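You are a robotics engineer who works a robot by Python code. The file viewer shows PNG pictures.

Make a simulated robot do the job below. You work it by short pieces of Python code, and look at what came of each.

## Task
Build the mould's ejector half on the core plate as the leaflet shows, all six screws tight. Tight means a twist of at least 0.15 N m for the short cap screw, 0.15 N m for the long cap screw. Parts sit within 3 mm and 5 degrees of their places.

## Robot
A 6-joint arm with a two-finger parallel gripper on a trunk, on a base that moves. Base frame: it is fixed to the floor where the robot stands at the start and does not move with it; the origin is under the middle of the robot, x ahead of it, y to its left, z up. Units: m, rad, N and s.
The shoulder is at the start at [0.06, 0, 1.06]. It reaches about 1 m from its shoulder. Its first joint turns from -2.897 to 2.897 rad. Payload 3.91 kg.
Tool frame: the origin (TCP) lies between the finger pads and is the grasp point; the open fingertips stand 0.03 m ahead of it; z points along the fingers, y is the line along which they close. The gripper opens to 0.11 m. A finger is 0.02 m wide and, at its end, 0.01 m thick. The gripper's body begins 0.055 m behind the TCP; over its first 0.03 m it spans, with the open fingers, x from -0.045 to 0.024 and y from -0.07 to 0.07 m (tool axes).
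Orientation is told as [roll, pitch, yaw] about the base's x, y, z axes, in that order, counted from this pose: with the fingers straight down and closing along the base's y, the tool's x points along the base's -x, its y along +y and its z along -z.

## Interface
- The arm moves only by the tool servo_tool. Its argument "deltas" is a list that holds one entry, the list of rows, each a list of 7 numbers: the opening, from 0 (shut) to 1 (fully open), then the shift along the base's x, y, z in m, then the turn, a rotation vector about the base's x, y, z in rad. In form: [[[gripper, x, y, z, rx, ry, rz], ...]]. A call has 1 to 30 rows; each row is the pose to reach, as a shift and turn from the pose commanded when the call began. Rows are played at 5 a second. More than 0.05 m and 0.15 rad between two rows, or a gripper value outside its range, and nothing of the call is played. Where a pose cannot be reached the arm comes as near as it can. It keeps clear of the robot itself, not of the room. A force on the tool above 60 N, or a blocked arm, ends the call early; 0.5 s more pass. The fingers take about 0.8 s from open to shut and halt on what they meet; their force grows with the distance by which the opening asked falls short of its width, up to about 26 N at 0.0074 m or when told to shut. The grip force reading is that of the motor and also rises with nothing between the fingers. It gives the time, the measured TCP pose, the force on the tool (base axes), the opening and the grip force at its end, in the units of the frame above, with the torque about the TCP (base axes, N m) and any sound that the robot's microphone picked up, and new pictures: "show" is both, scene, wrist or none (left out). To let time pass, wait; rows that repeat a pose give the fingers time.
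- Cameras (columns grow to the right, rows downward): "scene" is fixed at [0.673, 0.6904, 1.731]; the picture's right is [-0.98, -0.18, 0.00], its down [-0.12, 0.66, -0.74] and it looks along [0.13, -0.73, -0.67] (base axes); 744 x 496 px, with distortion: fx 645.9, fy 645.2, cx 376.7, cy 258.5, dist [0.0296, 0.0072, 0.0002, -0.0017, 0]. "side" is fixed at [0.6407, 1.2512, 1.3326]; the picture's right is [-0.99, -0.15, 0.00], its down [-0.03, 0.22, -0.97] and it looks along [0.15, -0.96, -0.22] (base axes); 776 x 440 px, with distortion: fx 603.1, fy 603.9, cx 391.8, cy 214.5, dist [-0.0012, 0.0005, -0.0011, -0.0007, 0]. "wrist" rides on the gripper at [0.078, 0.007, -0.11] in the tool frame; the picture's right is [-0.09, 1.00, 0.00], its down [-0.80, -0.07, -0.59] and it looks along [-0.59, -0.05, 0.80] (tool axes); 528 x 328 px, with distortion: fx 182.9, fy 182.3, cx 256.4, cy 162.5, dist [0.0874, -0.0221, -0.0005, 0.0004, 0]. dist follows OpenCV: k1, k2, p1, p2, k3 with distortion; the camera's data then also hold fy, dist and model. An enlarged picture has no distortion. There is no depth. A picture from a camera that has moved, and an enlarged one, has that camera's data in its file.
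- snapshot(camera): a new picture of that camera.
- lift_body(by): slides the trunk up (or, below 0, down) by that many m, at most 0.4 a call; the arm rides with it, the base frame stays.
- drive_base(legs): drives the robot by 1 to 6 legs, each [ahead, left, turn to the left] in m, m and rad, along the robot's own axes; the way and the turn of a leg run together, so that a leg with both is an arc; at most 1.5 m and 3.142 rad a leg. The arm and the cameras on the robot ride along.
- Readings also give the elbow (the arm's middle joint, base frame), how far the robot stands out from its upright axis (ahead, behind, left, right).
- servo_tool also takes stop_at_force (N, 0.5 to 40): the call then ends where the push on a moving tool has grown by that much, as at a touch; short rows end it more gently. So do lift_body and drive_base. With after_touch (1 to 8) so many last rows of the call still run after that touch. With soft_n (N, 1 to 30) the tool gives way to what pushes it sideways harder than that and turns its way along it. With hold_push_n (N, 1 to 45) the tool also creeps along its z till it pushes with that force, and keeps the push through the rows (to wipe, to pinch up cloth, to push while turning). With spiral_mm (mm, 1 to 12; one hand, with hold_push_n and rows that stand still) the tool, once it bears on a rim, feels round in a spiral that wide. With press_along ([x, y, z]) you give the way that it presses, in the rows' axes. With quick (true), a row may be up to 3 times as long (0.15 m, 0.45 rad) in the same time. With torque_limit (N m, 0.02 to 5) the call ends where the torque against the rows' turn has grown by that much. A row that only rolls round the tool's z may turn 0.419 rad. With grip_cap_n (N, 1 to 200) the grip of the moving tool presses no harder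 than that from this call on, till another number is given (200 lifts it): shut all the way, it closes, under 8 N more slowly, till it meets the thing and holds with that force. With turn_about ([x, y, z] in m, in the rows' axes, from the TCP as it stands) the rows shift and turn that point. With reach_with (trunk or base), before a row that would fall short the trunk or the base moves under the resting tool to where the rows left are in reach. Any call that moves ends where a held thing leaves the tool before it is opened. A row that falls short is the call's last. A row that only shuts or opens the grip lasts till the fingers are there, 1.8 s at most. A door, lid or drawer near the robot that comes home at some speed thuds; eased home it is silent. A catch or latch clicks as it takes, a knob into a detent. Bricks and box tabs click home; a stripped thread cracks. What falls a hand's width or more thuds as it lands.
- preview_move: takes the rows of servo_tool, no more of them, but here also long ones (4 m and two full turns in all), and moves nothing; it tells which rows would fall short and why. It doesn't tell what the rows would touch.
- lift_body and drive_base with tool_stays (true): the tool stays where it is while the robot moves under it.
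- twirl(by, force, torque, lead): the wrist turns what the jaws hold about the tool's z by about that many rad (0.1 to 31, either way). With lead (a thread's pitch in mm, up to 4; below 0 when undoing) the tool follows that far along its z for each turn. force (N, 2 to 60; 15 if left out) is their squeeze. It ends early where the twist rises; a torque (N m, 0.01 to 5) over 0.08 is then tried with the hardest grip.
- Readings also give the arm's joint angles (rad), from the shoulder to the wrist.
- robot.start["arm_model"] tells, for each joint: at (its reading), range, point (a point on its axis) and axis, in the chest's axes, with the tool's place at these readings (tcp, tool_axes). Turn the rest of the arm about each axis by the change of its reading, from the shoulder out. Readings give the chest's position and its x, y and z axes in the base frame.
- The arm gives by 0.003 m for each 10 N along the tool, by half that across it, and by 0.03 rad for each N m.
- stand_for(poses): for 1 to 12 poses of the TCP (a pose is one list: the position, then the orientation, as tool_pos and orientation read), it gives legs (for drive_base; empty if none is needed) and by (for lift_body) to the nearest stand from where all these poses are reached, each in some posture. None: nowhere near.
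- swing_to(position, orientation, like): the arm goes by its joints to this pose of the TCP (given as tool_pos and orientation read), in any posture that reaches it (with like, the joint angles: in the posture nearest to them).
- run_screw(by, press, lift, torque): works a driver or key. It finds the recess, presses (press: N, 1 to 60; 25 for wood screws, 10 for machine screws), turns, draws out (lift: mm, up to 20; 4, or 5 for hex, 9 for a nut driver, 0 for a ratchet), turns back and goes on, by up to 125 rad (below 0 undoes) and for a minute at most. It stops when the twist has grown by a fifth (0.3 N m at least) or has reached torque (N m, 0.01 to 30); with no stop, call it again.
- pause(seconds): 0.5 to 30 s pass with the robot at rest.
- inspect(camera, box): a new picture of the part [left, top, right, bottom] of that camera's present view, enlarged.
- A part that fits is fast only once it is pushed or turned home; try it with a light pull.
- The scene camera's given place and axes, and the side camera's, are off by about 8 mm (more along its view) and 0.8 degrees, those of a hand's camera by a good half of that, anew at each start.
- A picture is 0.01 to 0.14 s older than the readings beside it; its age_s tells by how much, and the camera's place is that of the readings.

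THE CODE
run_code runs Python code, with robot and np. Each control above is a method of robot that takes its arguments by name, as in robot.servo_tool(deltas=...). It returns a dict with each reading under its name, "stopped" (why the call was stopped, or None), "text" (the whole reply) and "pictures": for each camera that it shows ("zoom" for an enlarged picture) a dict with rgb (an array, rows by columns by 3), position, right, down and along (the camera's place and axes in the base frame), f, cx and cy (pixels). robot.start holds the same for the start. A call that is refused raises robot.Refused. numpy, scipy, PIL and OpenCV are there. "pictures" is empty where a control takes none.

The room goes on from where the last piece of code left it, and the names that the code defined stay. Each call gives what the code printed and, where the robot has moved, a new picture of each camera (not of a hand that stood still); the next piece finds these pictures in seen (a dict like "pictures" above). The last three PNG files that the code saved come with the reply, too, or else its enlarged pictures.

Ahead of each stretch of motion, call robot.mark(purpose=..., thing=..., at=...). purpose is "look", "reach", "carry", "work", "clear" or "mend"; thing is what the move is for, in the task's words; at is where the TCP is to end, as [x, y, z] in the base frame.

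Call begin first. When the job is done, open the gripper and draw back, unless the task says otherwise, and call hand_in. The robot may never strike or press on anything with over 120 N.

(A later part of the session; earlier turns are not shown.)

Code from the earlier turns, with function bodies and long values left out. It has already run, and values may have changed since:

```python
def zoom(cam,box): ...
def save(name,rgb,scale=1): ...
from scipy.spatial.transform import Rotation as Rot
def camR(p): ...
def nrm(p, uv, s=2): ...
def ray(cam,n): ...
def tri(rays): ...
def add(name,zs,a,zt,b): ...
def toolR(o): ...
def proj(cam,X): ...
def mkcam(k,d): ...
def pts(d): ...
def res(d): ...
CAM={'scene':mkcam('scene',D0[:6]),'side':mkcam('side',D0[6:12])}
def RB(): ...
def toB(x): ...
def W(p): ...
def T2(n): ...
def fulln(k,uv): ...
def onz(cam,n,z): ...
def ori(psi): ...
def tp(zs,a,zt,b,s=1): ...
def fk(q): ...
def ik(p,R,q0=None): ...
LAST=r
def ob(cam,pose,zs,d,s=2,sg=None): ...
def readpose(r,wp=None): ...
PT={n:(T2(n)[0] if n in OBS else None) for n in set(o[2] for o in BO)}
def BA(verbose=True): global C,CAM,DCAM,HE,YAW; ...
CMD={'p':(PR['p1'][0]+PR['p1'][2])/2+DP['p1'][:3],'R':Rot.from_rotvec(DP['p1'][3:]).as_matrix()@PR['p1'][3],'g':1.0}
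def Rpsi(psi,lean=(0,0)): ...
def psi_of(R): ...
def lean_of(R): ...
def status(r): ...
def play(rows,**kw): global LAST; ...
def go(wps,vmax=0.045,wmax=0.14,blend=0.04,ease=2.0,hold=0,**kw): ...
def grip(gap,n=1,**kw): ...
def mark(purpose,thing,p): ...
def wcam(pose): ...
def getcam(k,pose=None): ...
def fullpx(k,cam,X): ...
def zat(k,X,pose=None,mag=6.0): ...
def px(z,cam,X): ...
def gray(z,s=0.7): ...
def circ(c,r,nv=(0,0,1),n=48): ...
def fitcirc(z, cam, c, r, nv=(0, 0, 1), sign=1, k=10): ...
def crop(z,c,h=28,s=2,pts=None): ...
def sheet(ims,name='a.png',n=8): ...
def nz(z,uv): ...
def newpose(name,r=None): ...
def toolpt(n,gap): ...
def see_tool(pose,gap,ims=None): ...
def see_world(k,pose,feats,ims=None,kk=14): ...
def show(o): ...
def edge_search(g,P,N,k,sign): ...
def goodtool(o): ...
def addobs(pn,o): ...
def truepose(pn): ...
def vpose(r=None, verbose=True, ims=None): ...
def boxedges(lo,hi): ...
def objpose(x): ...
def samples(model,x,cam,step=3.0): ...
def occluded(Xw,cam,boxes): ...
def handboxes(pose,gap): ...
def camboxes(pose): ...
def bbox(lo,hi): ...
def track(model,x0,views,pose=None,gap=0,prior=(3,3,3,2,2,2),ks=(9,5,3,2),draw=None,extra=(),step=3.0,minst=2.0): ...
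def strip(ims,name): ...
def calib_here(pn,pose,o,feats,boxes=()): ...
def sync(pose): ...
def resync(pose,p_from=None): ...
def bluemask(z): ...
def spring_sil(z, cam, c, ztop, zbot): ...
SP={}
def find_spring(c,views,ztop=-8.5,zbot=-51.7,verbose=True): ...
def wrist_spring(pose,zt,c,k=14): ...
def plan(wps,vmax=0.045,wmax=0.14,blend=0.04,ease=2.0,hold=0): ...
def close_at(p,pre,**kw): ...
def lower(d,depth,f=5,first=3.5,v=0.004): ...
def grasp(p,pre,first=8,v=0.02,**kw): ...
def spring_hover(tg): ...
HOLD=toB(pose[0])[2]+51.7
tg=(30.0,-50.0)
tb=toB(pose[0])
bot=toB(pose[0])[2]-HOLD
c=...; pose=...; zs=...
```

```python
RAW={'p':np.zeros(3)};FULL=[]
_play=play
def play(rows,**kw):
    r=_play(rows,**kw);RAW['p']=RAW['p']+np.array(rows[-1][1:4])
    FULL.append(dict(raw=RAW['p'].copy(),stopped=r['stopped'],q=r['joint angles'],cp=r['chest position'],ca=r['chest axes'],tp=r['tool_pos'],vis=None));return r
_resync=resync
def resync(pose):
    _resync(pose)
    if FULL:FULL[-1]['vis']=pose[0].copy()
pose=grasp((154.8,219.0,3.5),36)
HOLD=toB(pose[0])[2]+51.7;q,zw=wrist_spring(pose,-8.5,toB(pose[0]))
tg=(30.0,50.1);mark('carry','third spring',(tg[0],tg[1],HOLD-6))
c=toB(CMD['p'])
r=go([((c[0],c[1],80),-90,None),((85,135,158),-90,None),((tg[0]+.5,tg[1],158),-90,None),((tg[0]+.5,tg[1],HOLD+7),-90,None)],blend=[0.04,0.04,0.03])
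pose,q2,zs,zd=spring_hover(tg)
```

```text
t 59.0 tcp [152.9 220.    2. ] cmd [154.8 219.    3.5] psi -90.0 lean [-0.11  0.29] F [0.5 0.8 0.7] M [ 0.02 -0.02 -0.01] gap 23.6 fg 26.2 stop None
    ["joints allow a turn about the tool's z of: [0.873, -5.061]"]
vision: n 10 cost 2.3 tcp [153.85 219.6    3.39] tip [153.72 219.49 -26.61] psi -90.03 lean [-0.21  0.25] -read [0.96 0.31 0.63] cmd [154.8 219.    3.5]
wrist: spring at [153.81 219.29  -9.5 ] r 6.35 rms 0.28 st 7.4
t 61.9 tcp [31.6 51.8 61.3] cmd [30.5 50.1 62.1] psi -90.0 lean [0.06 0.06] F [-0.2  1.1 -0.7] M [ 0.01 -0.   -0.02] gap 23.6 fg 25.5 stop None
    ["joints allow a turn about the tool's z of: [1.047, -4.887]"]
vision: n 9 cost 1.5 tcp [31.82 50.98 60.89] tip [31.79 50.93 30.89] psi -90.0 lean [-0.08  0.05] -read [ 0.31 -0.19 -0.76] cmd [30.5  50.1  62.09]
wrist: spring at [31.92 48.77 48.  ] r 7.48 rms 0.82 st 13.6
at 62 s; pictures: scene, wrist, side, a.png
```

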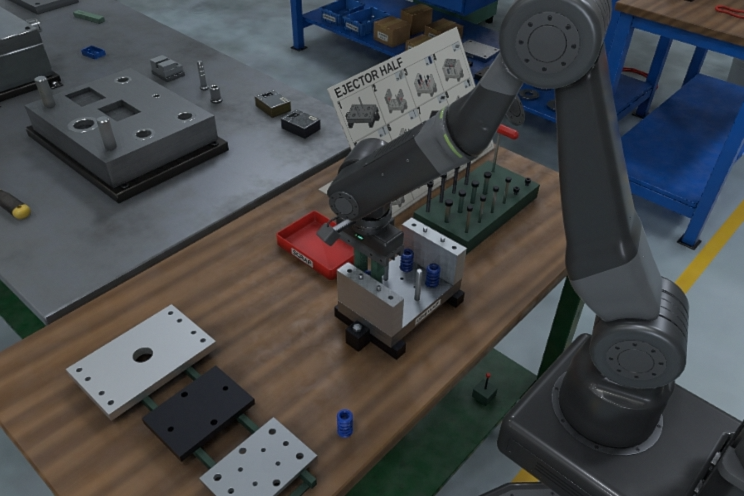

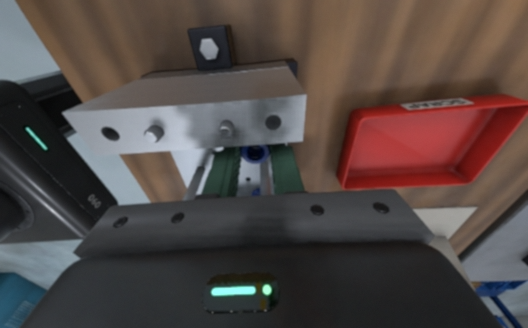

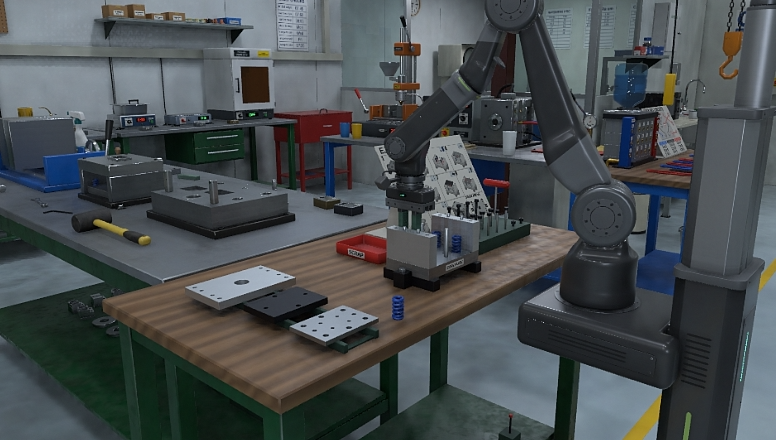

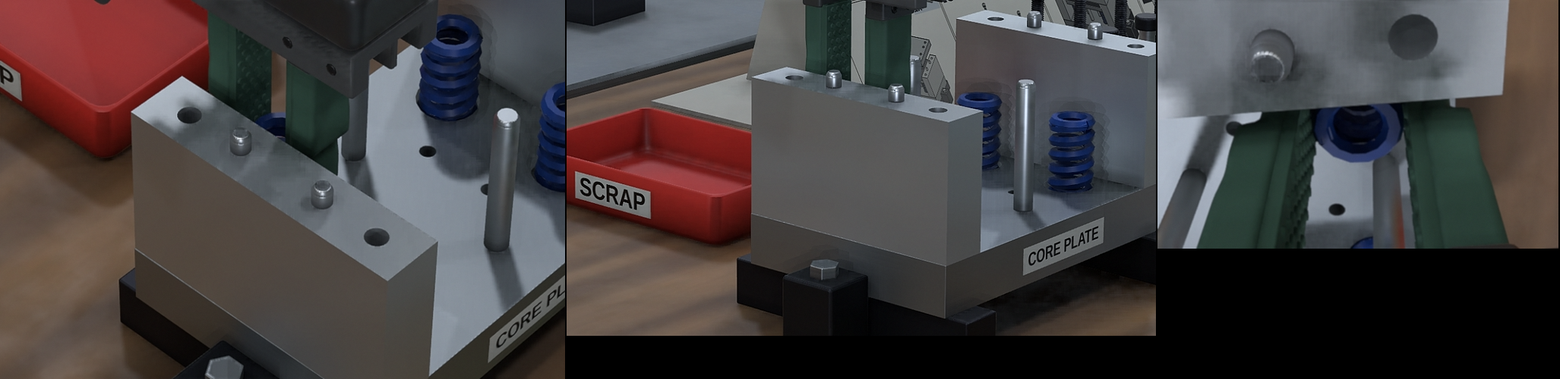

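```python
pose=lower((-1.0,-0.1),13.5,f=4)
bot=toB(pose[0])[2]-HOLD;print('spring bottom',bot)
if bot<-3.5:
    c=toB(CMD['p']);mark('clear','third spring',(c[0],c[1],125))
    r=grip(33)
    s=SP['sp3'];mark('reach','fourth spring',(s[0],s[1],2))
    r=go([((c[0],c[1],140),-90,33),((-35,140,135),-90,44),((s[0],s[1],70),-90,44),((s[0],s[1],28),-90,44)],blend=[0.025,0.04,0.03])
    pose,o=vpose();resync(pose)
    V=[(k,zat(k,W(s-[0,0,10])),CAM[k]) for k in('scene','side')]
    s=find_spring(s,V);q,zw=wrist_spring(pose,-8.5,s)
    zs=zat('scene',W((0,0,35)))
    strip([zs['rgb'],V[0][1]['rgb'],zw['rgb']],'a.png')
for F in FULL:
    if F['vis'] is None: continue
    p,R=fk(F['q']);A=np.array(F['ca']);pf=np.array(F['cp'])+A@p
    print('vis-raw',((F['vis']-F['raw']-FULL[0]['vis']+FULL[0]['raw'])@RB()*1e3).round(1),'vis-fk',((F['vis']-pf)@RB()*1e3).round(1),'chest',toB(F['cp']).round(1),bool(F['stopped']))
```

```text
t 63.1 tcp [30.1 49.4 53.7] cmd [30.1 49.4 53.7] psi -90.0 lean [0.06 0.06] F [0.2 0.1 0.1] M [0.01 0.03 0.02] gap 23.6 fg 26.0 stop stopped in row 4: the force on the tool changed by as much as was asked; the commanded pose now lies on the row's line, as far along as the tool got
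    ["joints allow a turn about the tool's z of: [1.047, -4.887]", "stopped in row 4: the force on the tool changed by as much as was asked; the commanded pose now lies on the row's line, as far along as the tool got"]
vision: n 9 cost 2.6 tcp [30.87 49.94 54.49] tip [30.77 49.9  24.49] psi -90.08 lean [-0.07  0.18] -read [0.58 1.04 0.49] cmd [30.07 49.38 53.74]
spring bottom -0.5964486135150793
vis-raw [0. 0. 0.] vis-fk [ 579.2 -397.2   -2.2] chest [-447.2  -35.5  158.2] False
vis-raw [ 1.3  0.9 -1.2] vis-fk [ 357.3 -384.5   -1.5] chest [-448.4  -35.6  158.2] False
vis-raw [ 1.4 -0.1  5.9] vis-fk [ 354.8 -384.3   -1.3] chest [-448.4  -35.6  158.2] True
at 63 s; pictures: scene, wrist, side, 204_zoom.png, 205_zoom.png
```

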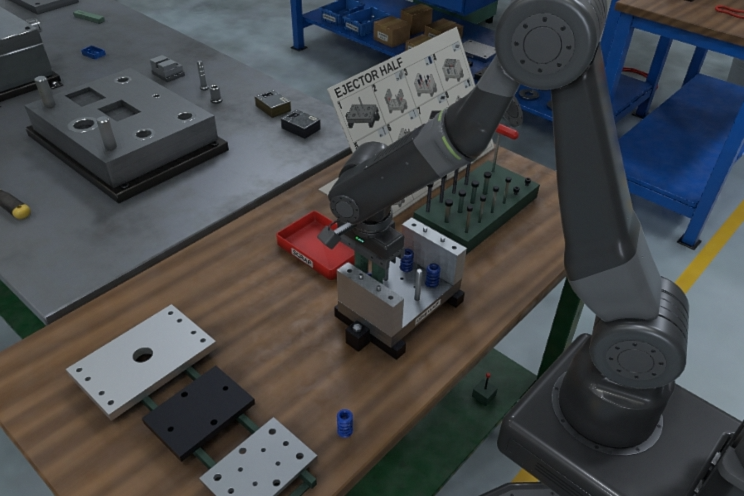

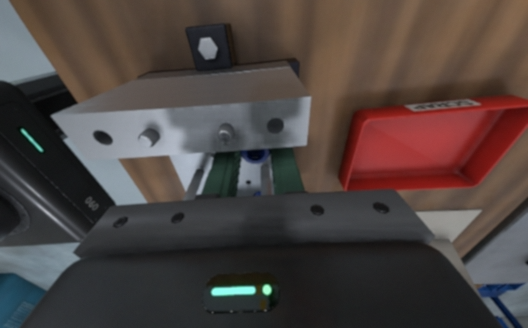

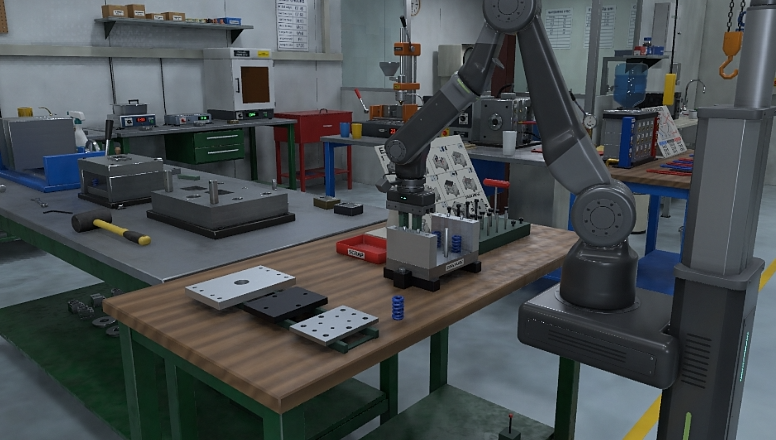

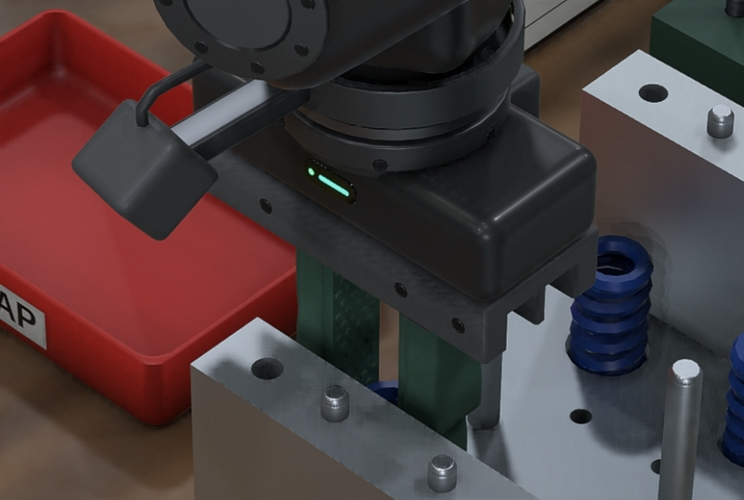

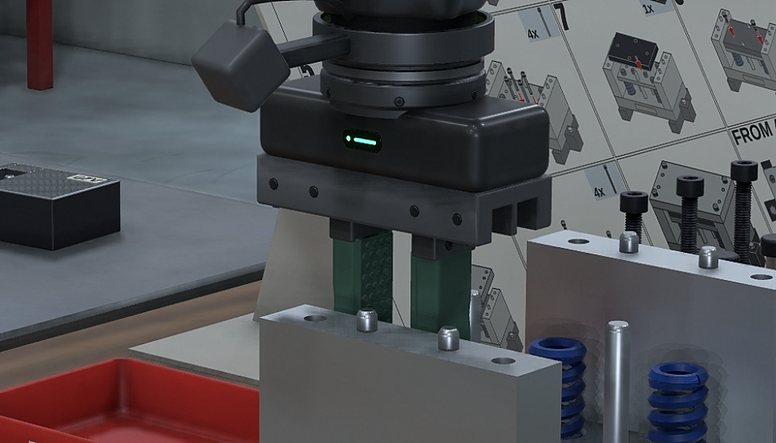

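```python
pose=lower((-0.7,0.8),7.5,f=4,first=-0.3,v=0.003)
bot=toB(pose[0])[2]-HOLD;print('spring bottom',bot)
if bot<-3.5:
    c=toB(CMD['p']);mark('clear','third spring',(c[0],c[1],125))
    r=grip(33)
    s=SP['sp3'];mark('reach','fourth spring',(s[0],s[1],2))
    r=go([((c[0],c[1],140),-90,33),((-35,140,135),-90,44),((s[0],s[1],70),-90,44),((s[0],s[1],28),-90,44)],blend=[0.025,0.04,0.03])
    pose,o=vpose();resync(pose)
    V=[(k,zat(k,W(s-[0,0,10])),CAM[k]) for k in('scene','side')]
    s=find_spring(s,V);q,zw=wrist_spring(pose,-8.5,s)
    zs=zat('scene',W((0,0,35)))
    strip([zs['rgb'],V[0][1]['rgb'],zw['rgb']],'a.png')
def errs(n=8):
  for F in [F for F in FULL if F['vis'] is not None][-n:]:
    p,R=fk(F['q']);A=np.array(F['ca']);pf=np.array(F['cp'])+A.T@p
    print('vis-raw',((F['vis']-F['raw']-FULL[0]['vis']+FULL[0]['raw'])@RB()*1e3).round(1),'vis-fk',((F['vis']-pf)@RB()*1e3).round(1),'chest',toB(F['cp']).round(1),bool(F['stopped']))
errs()
```

```text
t 65.0 tcp [29.2 50.6 48.8] cmd [29.2 50.6 48.8] psi -90.0 lean [0.17 0.17] F [-1.   1.2 -0.4] M [0.09 0.04 0.04] gap 23.6 fg 26.3 stop stopped in row 6: the force on the tool changed by as much as was asked; the commanded pose now lies on the row's line, as far along as the tool got
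    ["joints allow a turn about the tool's z of: [1.047, -4.887]", "stopped in row 6: the force on the tool changed by as much as was asked; the commanded pose now lies on the row's line, as far along as the tool got"]
vision: n 9 cost 2.0 tcp [29.68 50.4  49.43] tip [29.63 50.4  19.43] psi -90.01 lean [-0.01  0.1 ] -read [0.29 0.69 0.73] cmd [29.18 50.6  48.84]
spring bottom -5.65870764644486
t 66.4 tcp [29.4 50.1 48.3] cmd [29.7 50.4 49.4] psi -90.0 lean [0.06 0.34] F [-0.7 -0.2 -0.1] M [ 0.01 -0.01  0.01] gap 32.5 fg 0.0 stop None
    ['mean force: [-0.01, 0.07, -0.24]', "joints allow a turn about the tool's z of: [1.047, -4.887]"]
t 70.1 tcp [-108.1  257.7   26.8] cmd [-108.4  255.4   28. ] psi -90.0 lean [-0.06  0.11] F [ 1.  -0.3 -0.3] M [-0.01  0.    0.  ] gap 43.5 fg 0.0 stop None
    ["joints allow a turn about the tool's z of: [0.349, -5.411]"]
vision: n 9 cost 2.3 tcp [-109.3   257.07   27.71] tip [-109.31  256.94   -2.29] psi -90.08 lean [-0.25  0.01] -read [-0.65  0.39  0.49] cmd [-108.44  255.44   28.  ]
spring [-108.41  255.56   -8.21] [('scene', np.float64(23.9)), ('side', np.float64(23.8))] [ 0.1  0.  -0.1]
wrist: spring at [-108.72  256.44   -9.5 ] r 6.45 rms 0.17 st 9.6
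vis-raw [0. 0. 0.] vis-fk [ 0.8 -0.   0. ] chest [-447.2  -35.5  158.2] False
vis-raw [ 1.3  0.9 -1.2] vis-fk [ 1.4 -0.6 -0.6] chest [-448.4  -35.6  158.2] False
vis-raw [ 1.4 -0.1  5.9] vis-fk [ 1.   0.3 -0.3] chest [-448.4  -35.6  158.2] True
vis-raw [ 0.9 -0.4  8.3] vis-fk [1.3 0.2 0.2] chest [-448.4  -35.5  158.1] True
vis-raw [0.  1.2 8. ] vis-fk [-0.4  0.8 -0.4] chest [-447.7  -35.   158.3] False
at 70 s; pictures: scene, wrist, side, a.png
```

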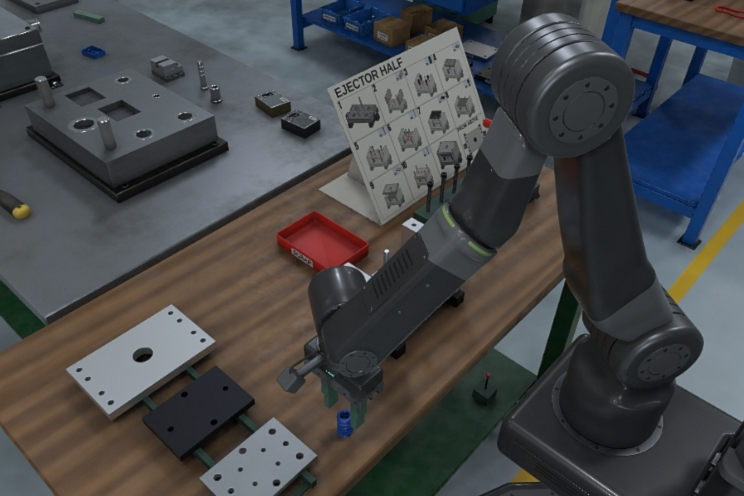

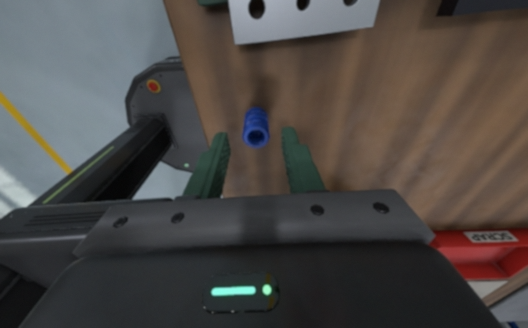

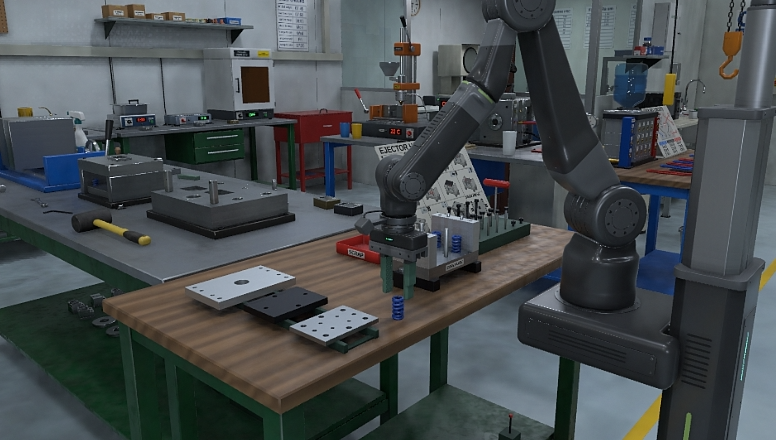

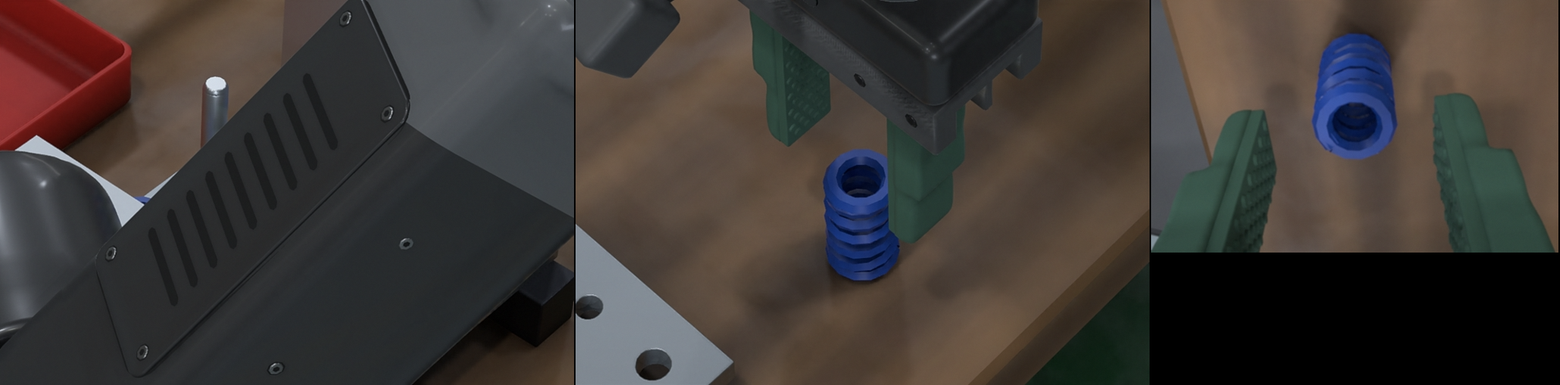

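```python
pose=grasp((-108.5,255.9,3.0),36)
HOLD=toB(pose[0])[2]+51.7;q,zw=wrist_spring(pose,-8.5,toB(pose[0]))
OFF=np.array([0,(q[1]-0.65+255.6)/2-toB(pose[0]+pose[1]@[0,0,.03])[1]]);print('in-hand',OFF)
tg=(-30.1,50.1);mark('carry','fourth spring',(tg[0],tg[1],HOLD-6))
c=toB(CMD['p'])
r=go([((c[0],c[1],80),-90,None),((-65,150,158),-90,None),((tg[0]-.5,tg[1]+.3-OFF[1],158),-90,None),((tg[0]-.5,tg[1]+.3-OFF[1],HOLD+6),-90,None)],blend=[0.04,0.04,0.03])
pose,q2,zs,zd=spring_hover(tg);errs(3)
```

```text
t 71.5 tcp [-108.   253.7    1.8] cmd [-108.5  255.9    3. ] psi -90.0 lean [-0.06 -0.17] F [ 0.7 -1.2  0.6] M [-0.02  0.01  0.  ] gap 23.9 fg 25.8 stop None
    ["joints allow a turn about the tool's z of: [0.349, -5.411]"]
vision: n 9 cost 3.4 tcp [-107.95  255.28    1.82] tip [-107.8   255.21  -28.18] psi -89.99 lean [-0.13 -0.29] -read [-0.24  0.85 -0.73] cmd [-108.5  255.9    3. ]
wrist: spring at [-107.86  256.71   -9.5 ] r 6.4 rms 0.25 st 9.0
in-hand [0.     0.6154]
t 74.6 tcp [-29.7  48.6  59.9] cmd [-30.6  49.8  59.5] psi -89.9 lean [-0.23  0.06] F [-0.5  0.  -0.8] M [ 0.    0.   -0.01] gap 23.9 fg 25.6 stop None
    ["joints allow a turn about the tool's z of: [1.047, -4.887]"]
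vision: n 9 cost 1.0 tcp [-29.83  48.25  59.28] tip [-29.79  48.11  29.28] psi -89.98 lean [-0.26 -0.09] -read [ 0.24  0.44 -0.02] cmd [-30.6   49.78  59.52]
wrist: spring at [-29.77  49.77  47.96] r 6.33 rms 0.49 st 6.9
vis-raw [0.  1.2 8. ] vis-fk [-0.4  0.8 -0.4] chest [-447.7  -35.   158.3] False
vis-raw [0.6 0.6 6.9] vis-fk [ 0.1  0.6 -0.4] chest [-447.7  -35.   158.3] False
vis-raw [ 1.3 -0.9  6.6] vis-fk [ 0.7 -0.   0.1] chest [-447.8  -35.2  158. ] False
at 75 s; pictures: scene, wrist, side, a.png
```

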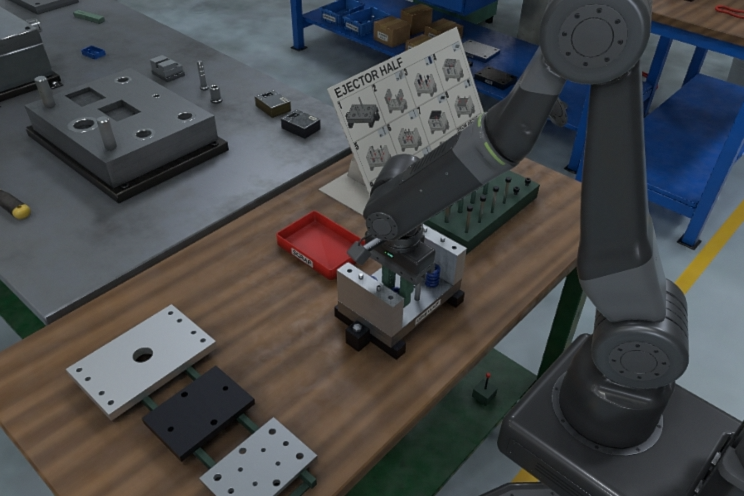

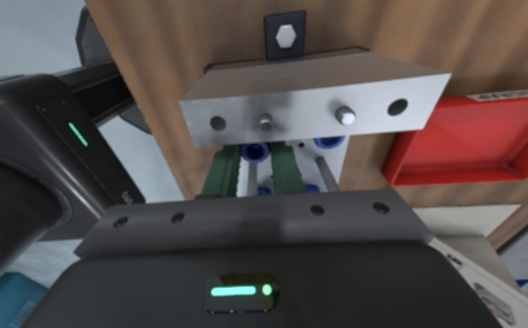

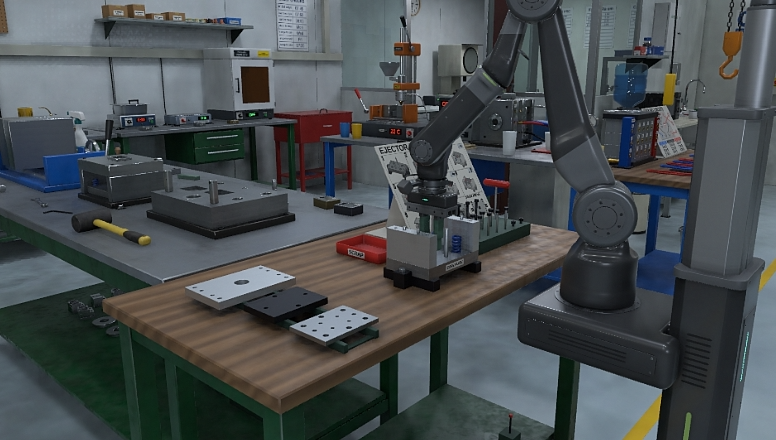

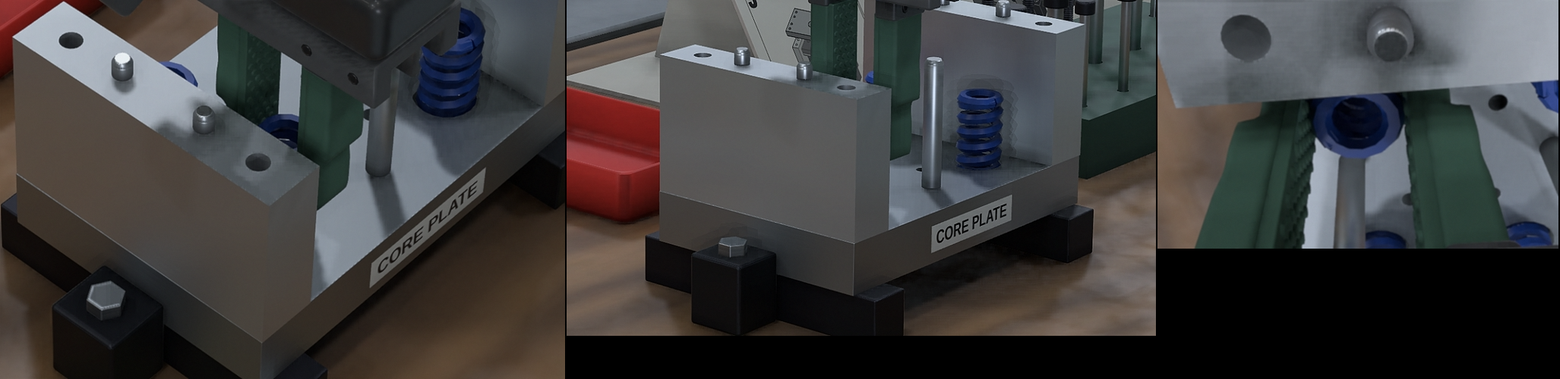

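```python
pose=lower((-0.3,0.8),13.5,f=4)
bot=toB(pose[0])[2]-HOLD;print('spring bottom',bot)
def sym(x,y,z,r): return [((a*x,b*y,z),r) for a in((1,-1) if x else(1,)) for b in((1,-1) if y else(1,))]
RET={'edges':boxedges((-47.8,-67.9,0),(47.8,67.9,9.0)),'circles':sym(30.1,50.1,9,5.5)+sym(37,0,9,5.5)+sym(16,21,9,3.5)+sym(0,50.1,9,4.2)}
pr=toB((PT['PrB']+PT['PrD'])/2);print(pr)
if bot<-3.5:
    c=toB(CMD['p']);mark('clear','fourth spring',(c[0],c[1],125))
    r=grip(33)
    mark('reach','retainer plate',(pr[0],pr[1],-10))
    r=go([((c[0],c[1],140),-90,33),((-45,160,135),-90,70),((pr[0],pr[1],60),-90,110),((pr[0],pr[1],14),-90,110)],blend=[0.025,0.04,0.03])
    pose,o=vpose();resync(pose)
    V=[('scene',zat('scene',W(pr),mag=4)),('side',zat('side',W(pr))),('wrist',zat('wrist',W(pr),pose,mag=2))]
    x=track(RET,[pr[0],pr[1],pr[2]-9,0,0,0],V,pose,LAST['finger_gap'],draw='a.png')
    save('b.png',zat('scene',W((0,0,35)))['rgb'])
```

```text
t 76.2 tcp [-31.1  49.9  47.4] cmd [-31.1  49.9  47.4] psi -89.9 lean [-0.23  0.11] F [ 1.  -0.2 -1.2] M [-0.01  0.    0.04] gap 23.9 fg 25.8 stop stopped in row 4: the force on the tool changed by as much as was asked; the commanded pose now lies on the row's line, as far along as the tool got
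    ["joints allow a turn about the tool's z of: [1.047, -4.887]", "stopped in row 4: the force on the tool changed by as much as was asked; the commanded pose now lies on the row's line, as far along as the tool got"]
vision: n 9 cost 1.0 tcp [-31.    49.12  48.08] tip [-31.03  48.95  18.08] psi -90.06 lean [-0.34  0.06] -read [ 0.56 -0.11 -0.15] cmd [-31.1   49.9   47.44]
spring bottom -5.446148016868413
[-70.2369 390.7836 -27.2037]
t 76.9 tcp [-29.1  50.1  47.8] cmd [-31.   49.1  48.1] psi -89.9 lean [-0.23  0.11] F [ 0.5 -0.4 -0.1] M [0.01 0.01 0.03] gap 32.7 fg 0.0 stop None
    ['mean force: [-0.04, 0.5, -0.26]', "joints allow a turn about the tool's z of: [1.047, -4.887]"]
t 80.3 tcp [-70.  393.4  11.7] cmd [-70.2 390.8  14. ] psi -90.1 lean [-0.17  0.29] F [0.5 0.3 0.2] M [-0.    0.02 -0.05] gap 108.9 fg 0.0 stop None
    ["joints allow a turn about the tool's z of: [0.349, -5.585]"]
vision: n 8 cost 4.4 tcp [-69.64 393.7   11.82] tip [-69.79 393.62 -18.18] psi -90.11 lean [-0.16  0.27] -read [0.14 1.32 0.  ] cmd [-70.24 390.78  14.  ]
track [-70.53 390.9  -36.01  -0.01  -0.06   0.03] sd [0.02 0.02 0.02 0.02 0.02 0.02] n [196, 409, 322] inl 0.93
at 80 s; pictures: scene, wrist, side, a.png, b.png
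```

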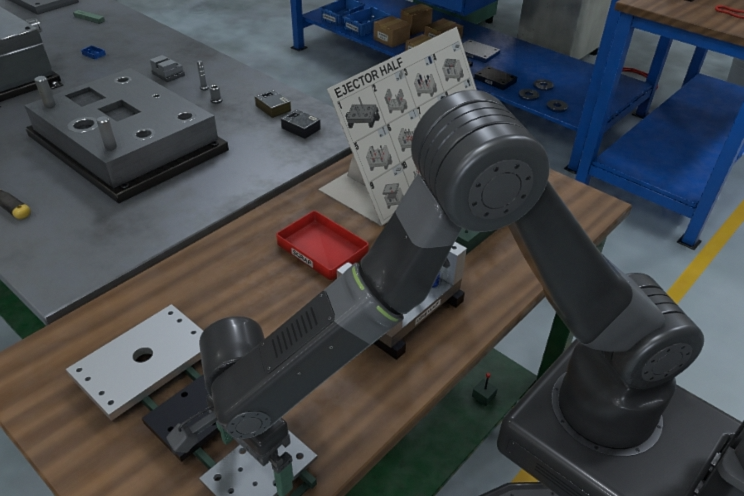

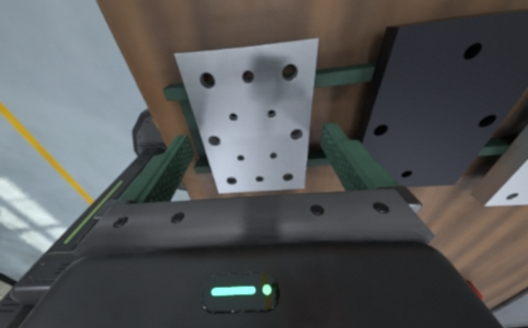

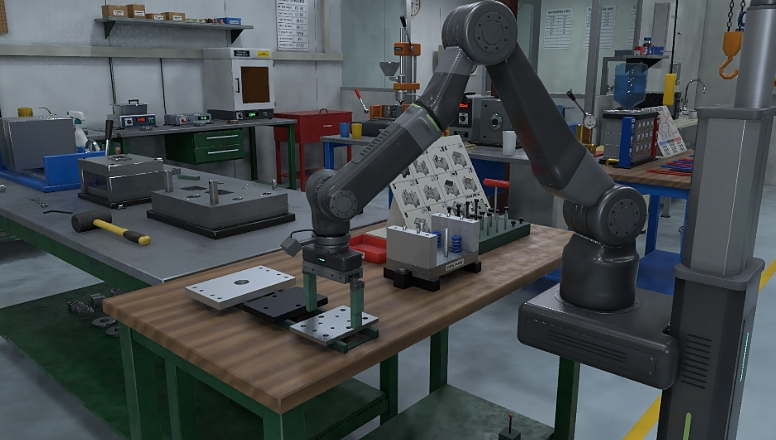

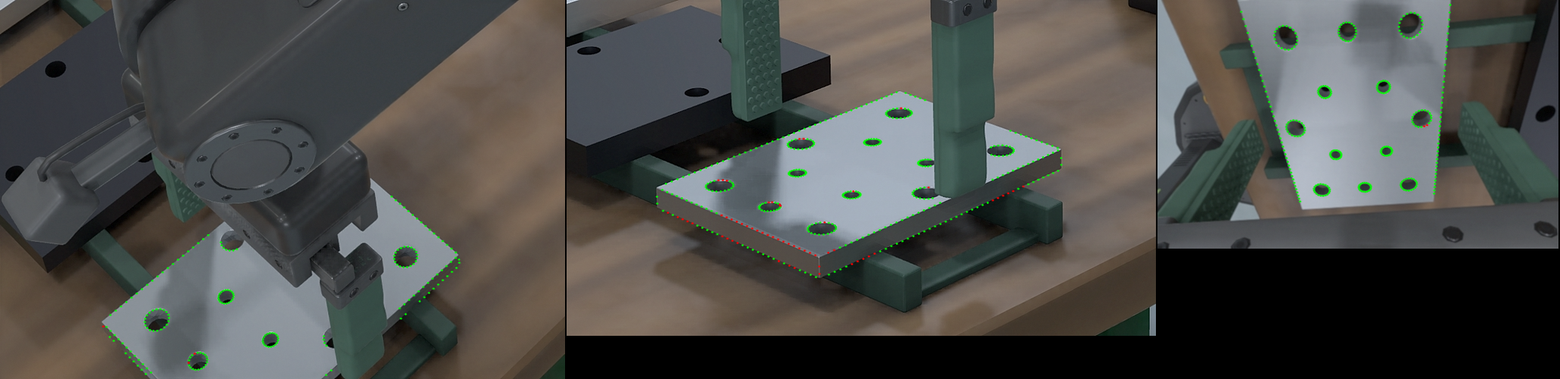

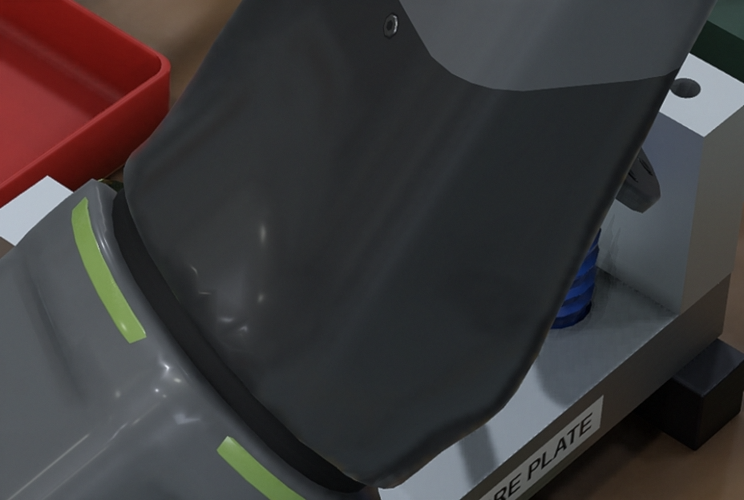

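```python
pose=grasp((-70.3,391.3,-9),106,first=6)
V=[('side',zat('side',W(pr))),('wrist',zat('wrist',W(pr),pose,mag=2))]
x=track(RET,[-70.5,390.9,-36,0,0,0],V,pose,LAST['finger_gap'])
def inhand(x,pose):
    p,R=objpose(x);return (pose[1].T@(p-pose[0]),pose[1].T@R)
def fromhand(h,pose):
    return np.r_[toB(pose[0]+pose[1]@h[0]),np.degrees(Rot.from_matrix(RB().T@pose[1]@h[1]).as_rotvec())]
HAND=inhand(x,pose);print(HAND[0]*1e3)
off=x[:3]-toB(pose[0])
mark('carry','retainer plate',(0,0,37.5-off[2]))
c=toB(CMD['p'])
r=go([((c[0],c[1],70),-90,None),((-30,200,145),-90,None),((-off[0]-.5,-off[1]+2,145),-90,None),((-off[0]-.5,-off[1]+2,77-off[2]),-90,None)],blend=[0.04,0.04,0.025])
pose,o=vpose();resync(pose)
x0=fromhand(HAND,pose);print(x0)
V=[('scene',zat('scene',W(x0[:3]),mag=5)),('side',zat('side',W(x0[:3]-[0,0,15]))),('wrist',zat('wrist',W(x0[:3]+[0,15,0]),pose,mag=2))]
x=track(RET,x0,V,pose,LAST['finger_gap'],draw='a.png')
x2=track(RET,x0,V[:2],pose,LAST['finger_gap'])
```

```text
t 82.0 tcp [-70.9 390.7  -8.3] cmd [-70.3 391.3  -9. ] psi -90.1 lean [-0.11  0.17] F [-1.1  0.5  0.3] M [ 0.13 -0.36 -0.04] gap 95.8 fg 26.1 stop None
    ["joints allow a turn about the tool's z of: [0.349, -5.585]"]
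vision: n 6 cost 1.6 tcp [-70.82 390.96  -7.92] tip [-70.9  390.96 -37.92] psi -90.15 lean [-0.    0.15] -read [-0.    0.79  0.33] cmd [-70.3 391.3  -9. ]
track [-70.99 390.87 -35.97  -0.03  -0.11  -0.01] sd [0.02 0.02 0.02 0.02 0.02 0.02] n [378, 244] inl 0.88
[-0.0938 -0.0992 28.0525]
t 85.7 tcp [ -0.6  -0.1 107.2] cmd [ -0.3   2.1 105.1] psi -90.0 lean [0.06 0.06] F [-0.1 -0.3 -8.1] M [-0.03 -0.02 -0.03] gap 95.8 fg 25.8 stop None
    ["joints allow a turn about the tool's z of: [1.047, -4.712]"]
vision: n 9 cost 0.9 tcp [ -0.73  -1.06 107.73] tip [-0.78 -1.14 77.73] psi -90.03 lean [-0.17  0.09] -read [ 0.28 -0.42  0.06] cmd [ -0.33   2.09 105.05]
[-0.8758 -1.2319 79.6736 -0.1906 -0.175   0.1158]
track [-0.84 -1.32 79.66 -0.14 -0.1   0.07] sd [0.02 0.02 0.02 0.02 0.02 0.02] n [323, 390, 264] inl 0.92
track [-0.72 -1.49 79.57 -0.18 -0.11  0.01] sd [0.03 0.03 0.02 0.02 0.02 0.03] n [325, 390] inl 0.94
at 86 s; pictures: scene, wrist, side, a.png
```

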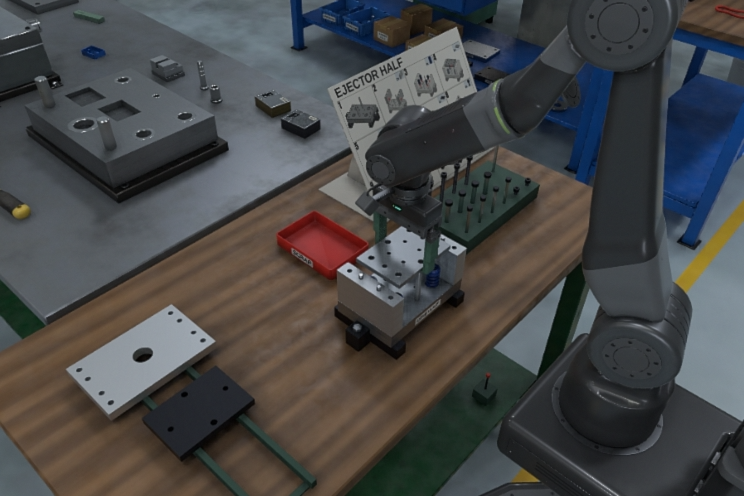

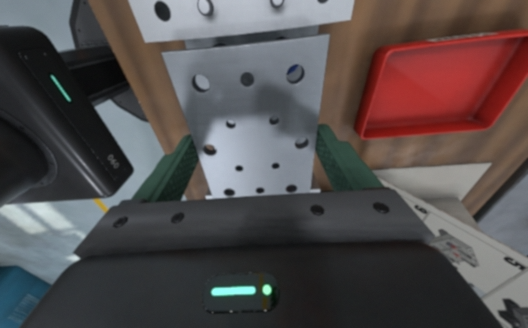

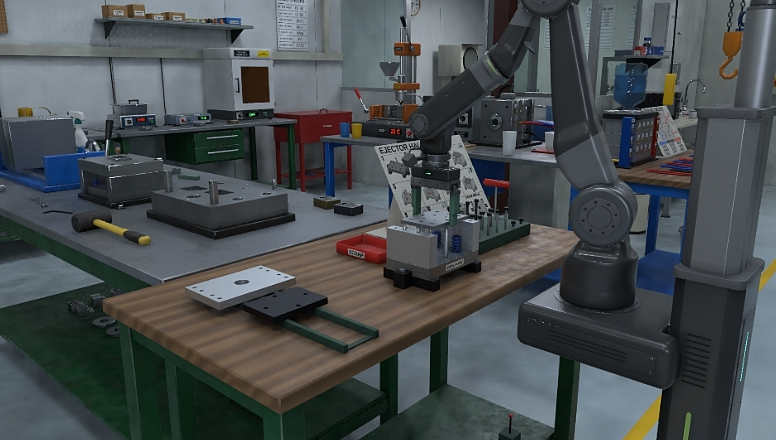

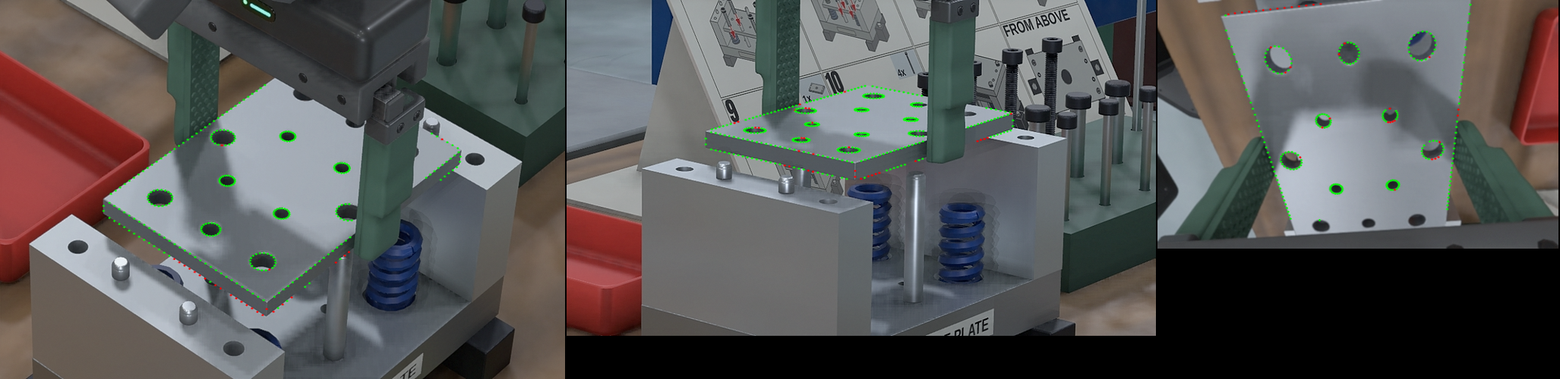

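```python
pose=lower((0.6,1.0),46,f=10,first=5,v=0.005)
x0=fromhand(HAND,pose);print(x0)
V=[('scene',zat('scene',W(x0[:3]),mag=5)),('side',zat('side',W(x0[:3])))]
x=track(RET,x0,V,pose,LAST['finger_gap'],draw='a.png')
```

```text
t 88.4 tcp [ 0.5  0.6 65. ] cmd [ 0.5  0.6 65. ] psi -90.1 lean [0.06 0.11] F [-1.   0.5 -7.7] M [ 0.06  0.04 -0.05] gap 95.8 fg 26.1 stop stopped in row 10: the force on the tool changed by as much as was asked; the commanded pose now lies on the row's line, as far along as the tool got
    ["joints allow a turn about the tool's z of: [1.047, -4.712]", "stopped in row 10: the force on the tool changed by as much as was asked; the commanded pose now lies on the row's line, as far along as the tool got"]
vision: n 9 cost 2.6 tcp [ 0.22 -0.1  66.05] tip [ 0.14 -0.2  36.05] psi -90.07 lean [-0.2   0.15] -read [0.02 0.03 1.16] cmd [ 0.47  0.65 65.04]
[ 0.0503 -0.2848 37.9978 -0.2214 -0.1184  0.0723]
track [ 0.19 -0.31 37.88  0.04 -0.13  0.08] sd [0.04 0.06 0.05 0.05 0.03 0.04] n [222, 167] inl 0.94
at 88 s; pictures: scene, wrist, side, a.png
```

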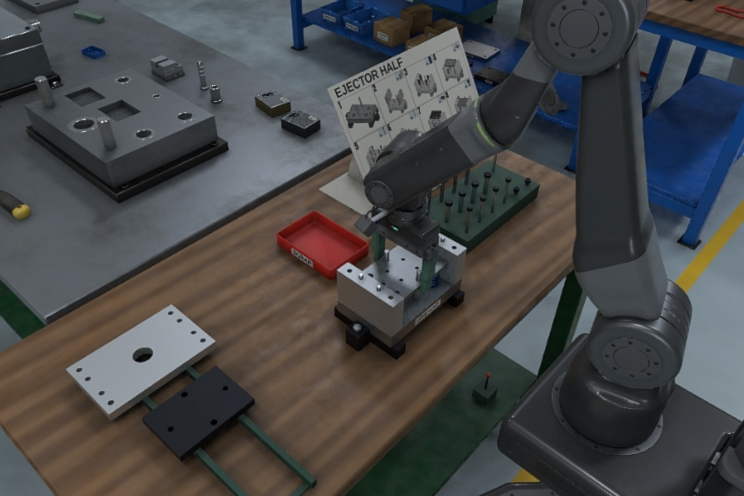

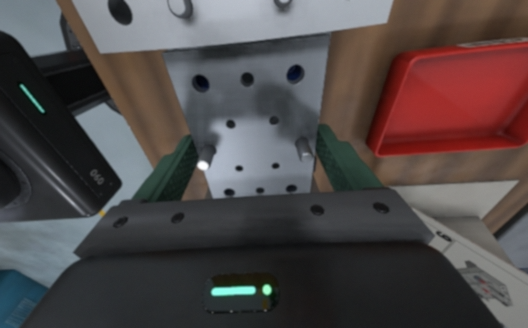

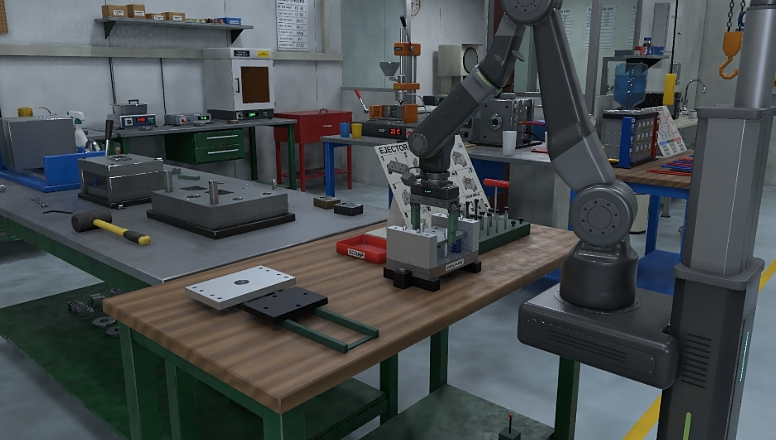

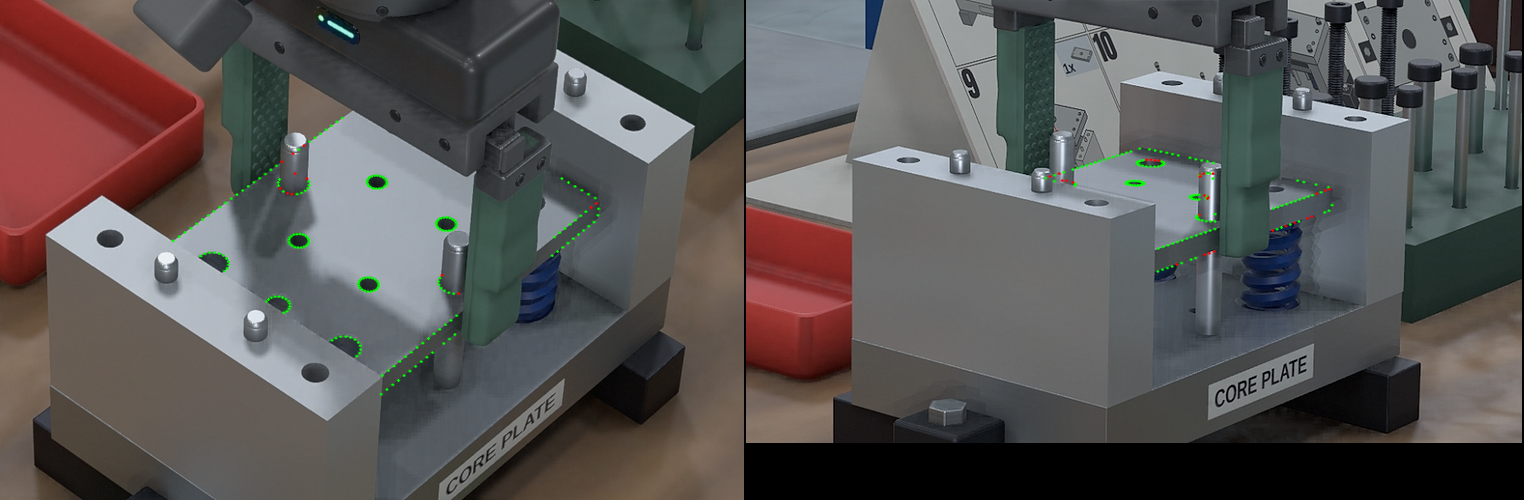

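```python
for n in ['R1','R2','R3','R4','E1','E2','E3','E4','L1','L2','L3','L4','S1','S2','key0']:print(n,toB(PT[n]).round(1),end='; ')
print()
c=toB(CMD['p']);mark('clear','retainer plate',(c[0],c[1],125))
r=grip(110)
s=toB(PT['R1']);mark('reach','first return pin',(s[0],s[1],58))
r=go([((c[0],c[1],140),-90,110),((45,-150,135),-90,34),((s[0],s[1]+1,110),-90,28),((s[0],s[1]+1,74),-90,28)],blend=[0.025,0.04,0.02])
pose,o=vpose();resync(pose)
zs=zat('scene',W(s-[0,0,15]));zd=zat('side',W(s-[0,0,15]));zw=zat('wrist',W(s-[0,0,15]),pose,mag=4)
strip([zs['rgb'],zd['rgb']],'a.png');save('b.png',zw['rgb'],2)
```

```text
R1 [  70.5 -228.4   35.8]; R2 [  70.2 -272.9   36. ]; R3 [  70.6 -318.6   35.9]; R4 [  70.4 -363.5   35.9]; E1 [  19.7 -227.1   48.2]; E2 [  19.8 -272.4   48.2]; E3 [  19.8 -317.6   48.2]; E4 [  19.8 -362.3   48.2]; L1 [ 120.2 -227.5   56.7]; L2 [ 120.5 -272.9   56.7]; L3 [ 120.1 -317.7   56.7]; L4 [ 120.5 -363.4   56.7]; S1 [  20.4 -408.4   -0.5]; S2 [  20.4 -452.8   -0.1]; key0 [ 104.7 -445.4  -16.3]; 
t 89.8 tcp [ 0.4  0.7 64.6] cmd [ 0.2 -0.1 66. ] psi -90.1 lean [0.06 0.11] F [-0.1 -0.3 -0.3] M [0.03 0.02 0.01] gap 109.8 fg 0.1 stop None
    ['mean force: [-0.69, -0.15, -1.26]', "joints allow a turn about the tool's z of: [1.047, -4.712]"]
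t 93.3 tcp [  70.6 -226.2   73.6] cmd [  70.5 -227.4   74. ] psi -90.1 lean [-0.06  0.06] F [-0.3  0.8 -0.3] M [-0.    0.02 -0.04] gap 27.8 fg 0.0 stop None
    ["joints allow a turn about the tool's z of: [1.571, -4.189]"]
vision: n 9 cost 2.7 tcp [  70.78 -228.14   72.21] tip [  70.72 -228.34   42.21] psi -90.19 lean [-0.38  0.12] -read [ 0.42 -1.07 -0.85] cmd [  70.45 -227.42   74.  ]
at 93 s; pictures: scene, wrist, side, a.png, b.png
```

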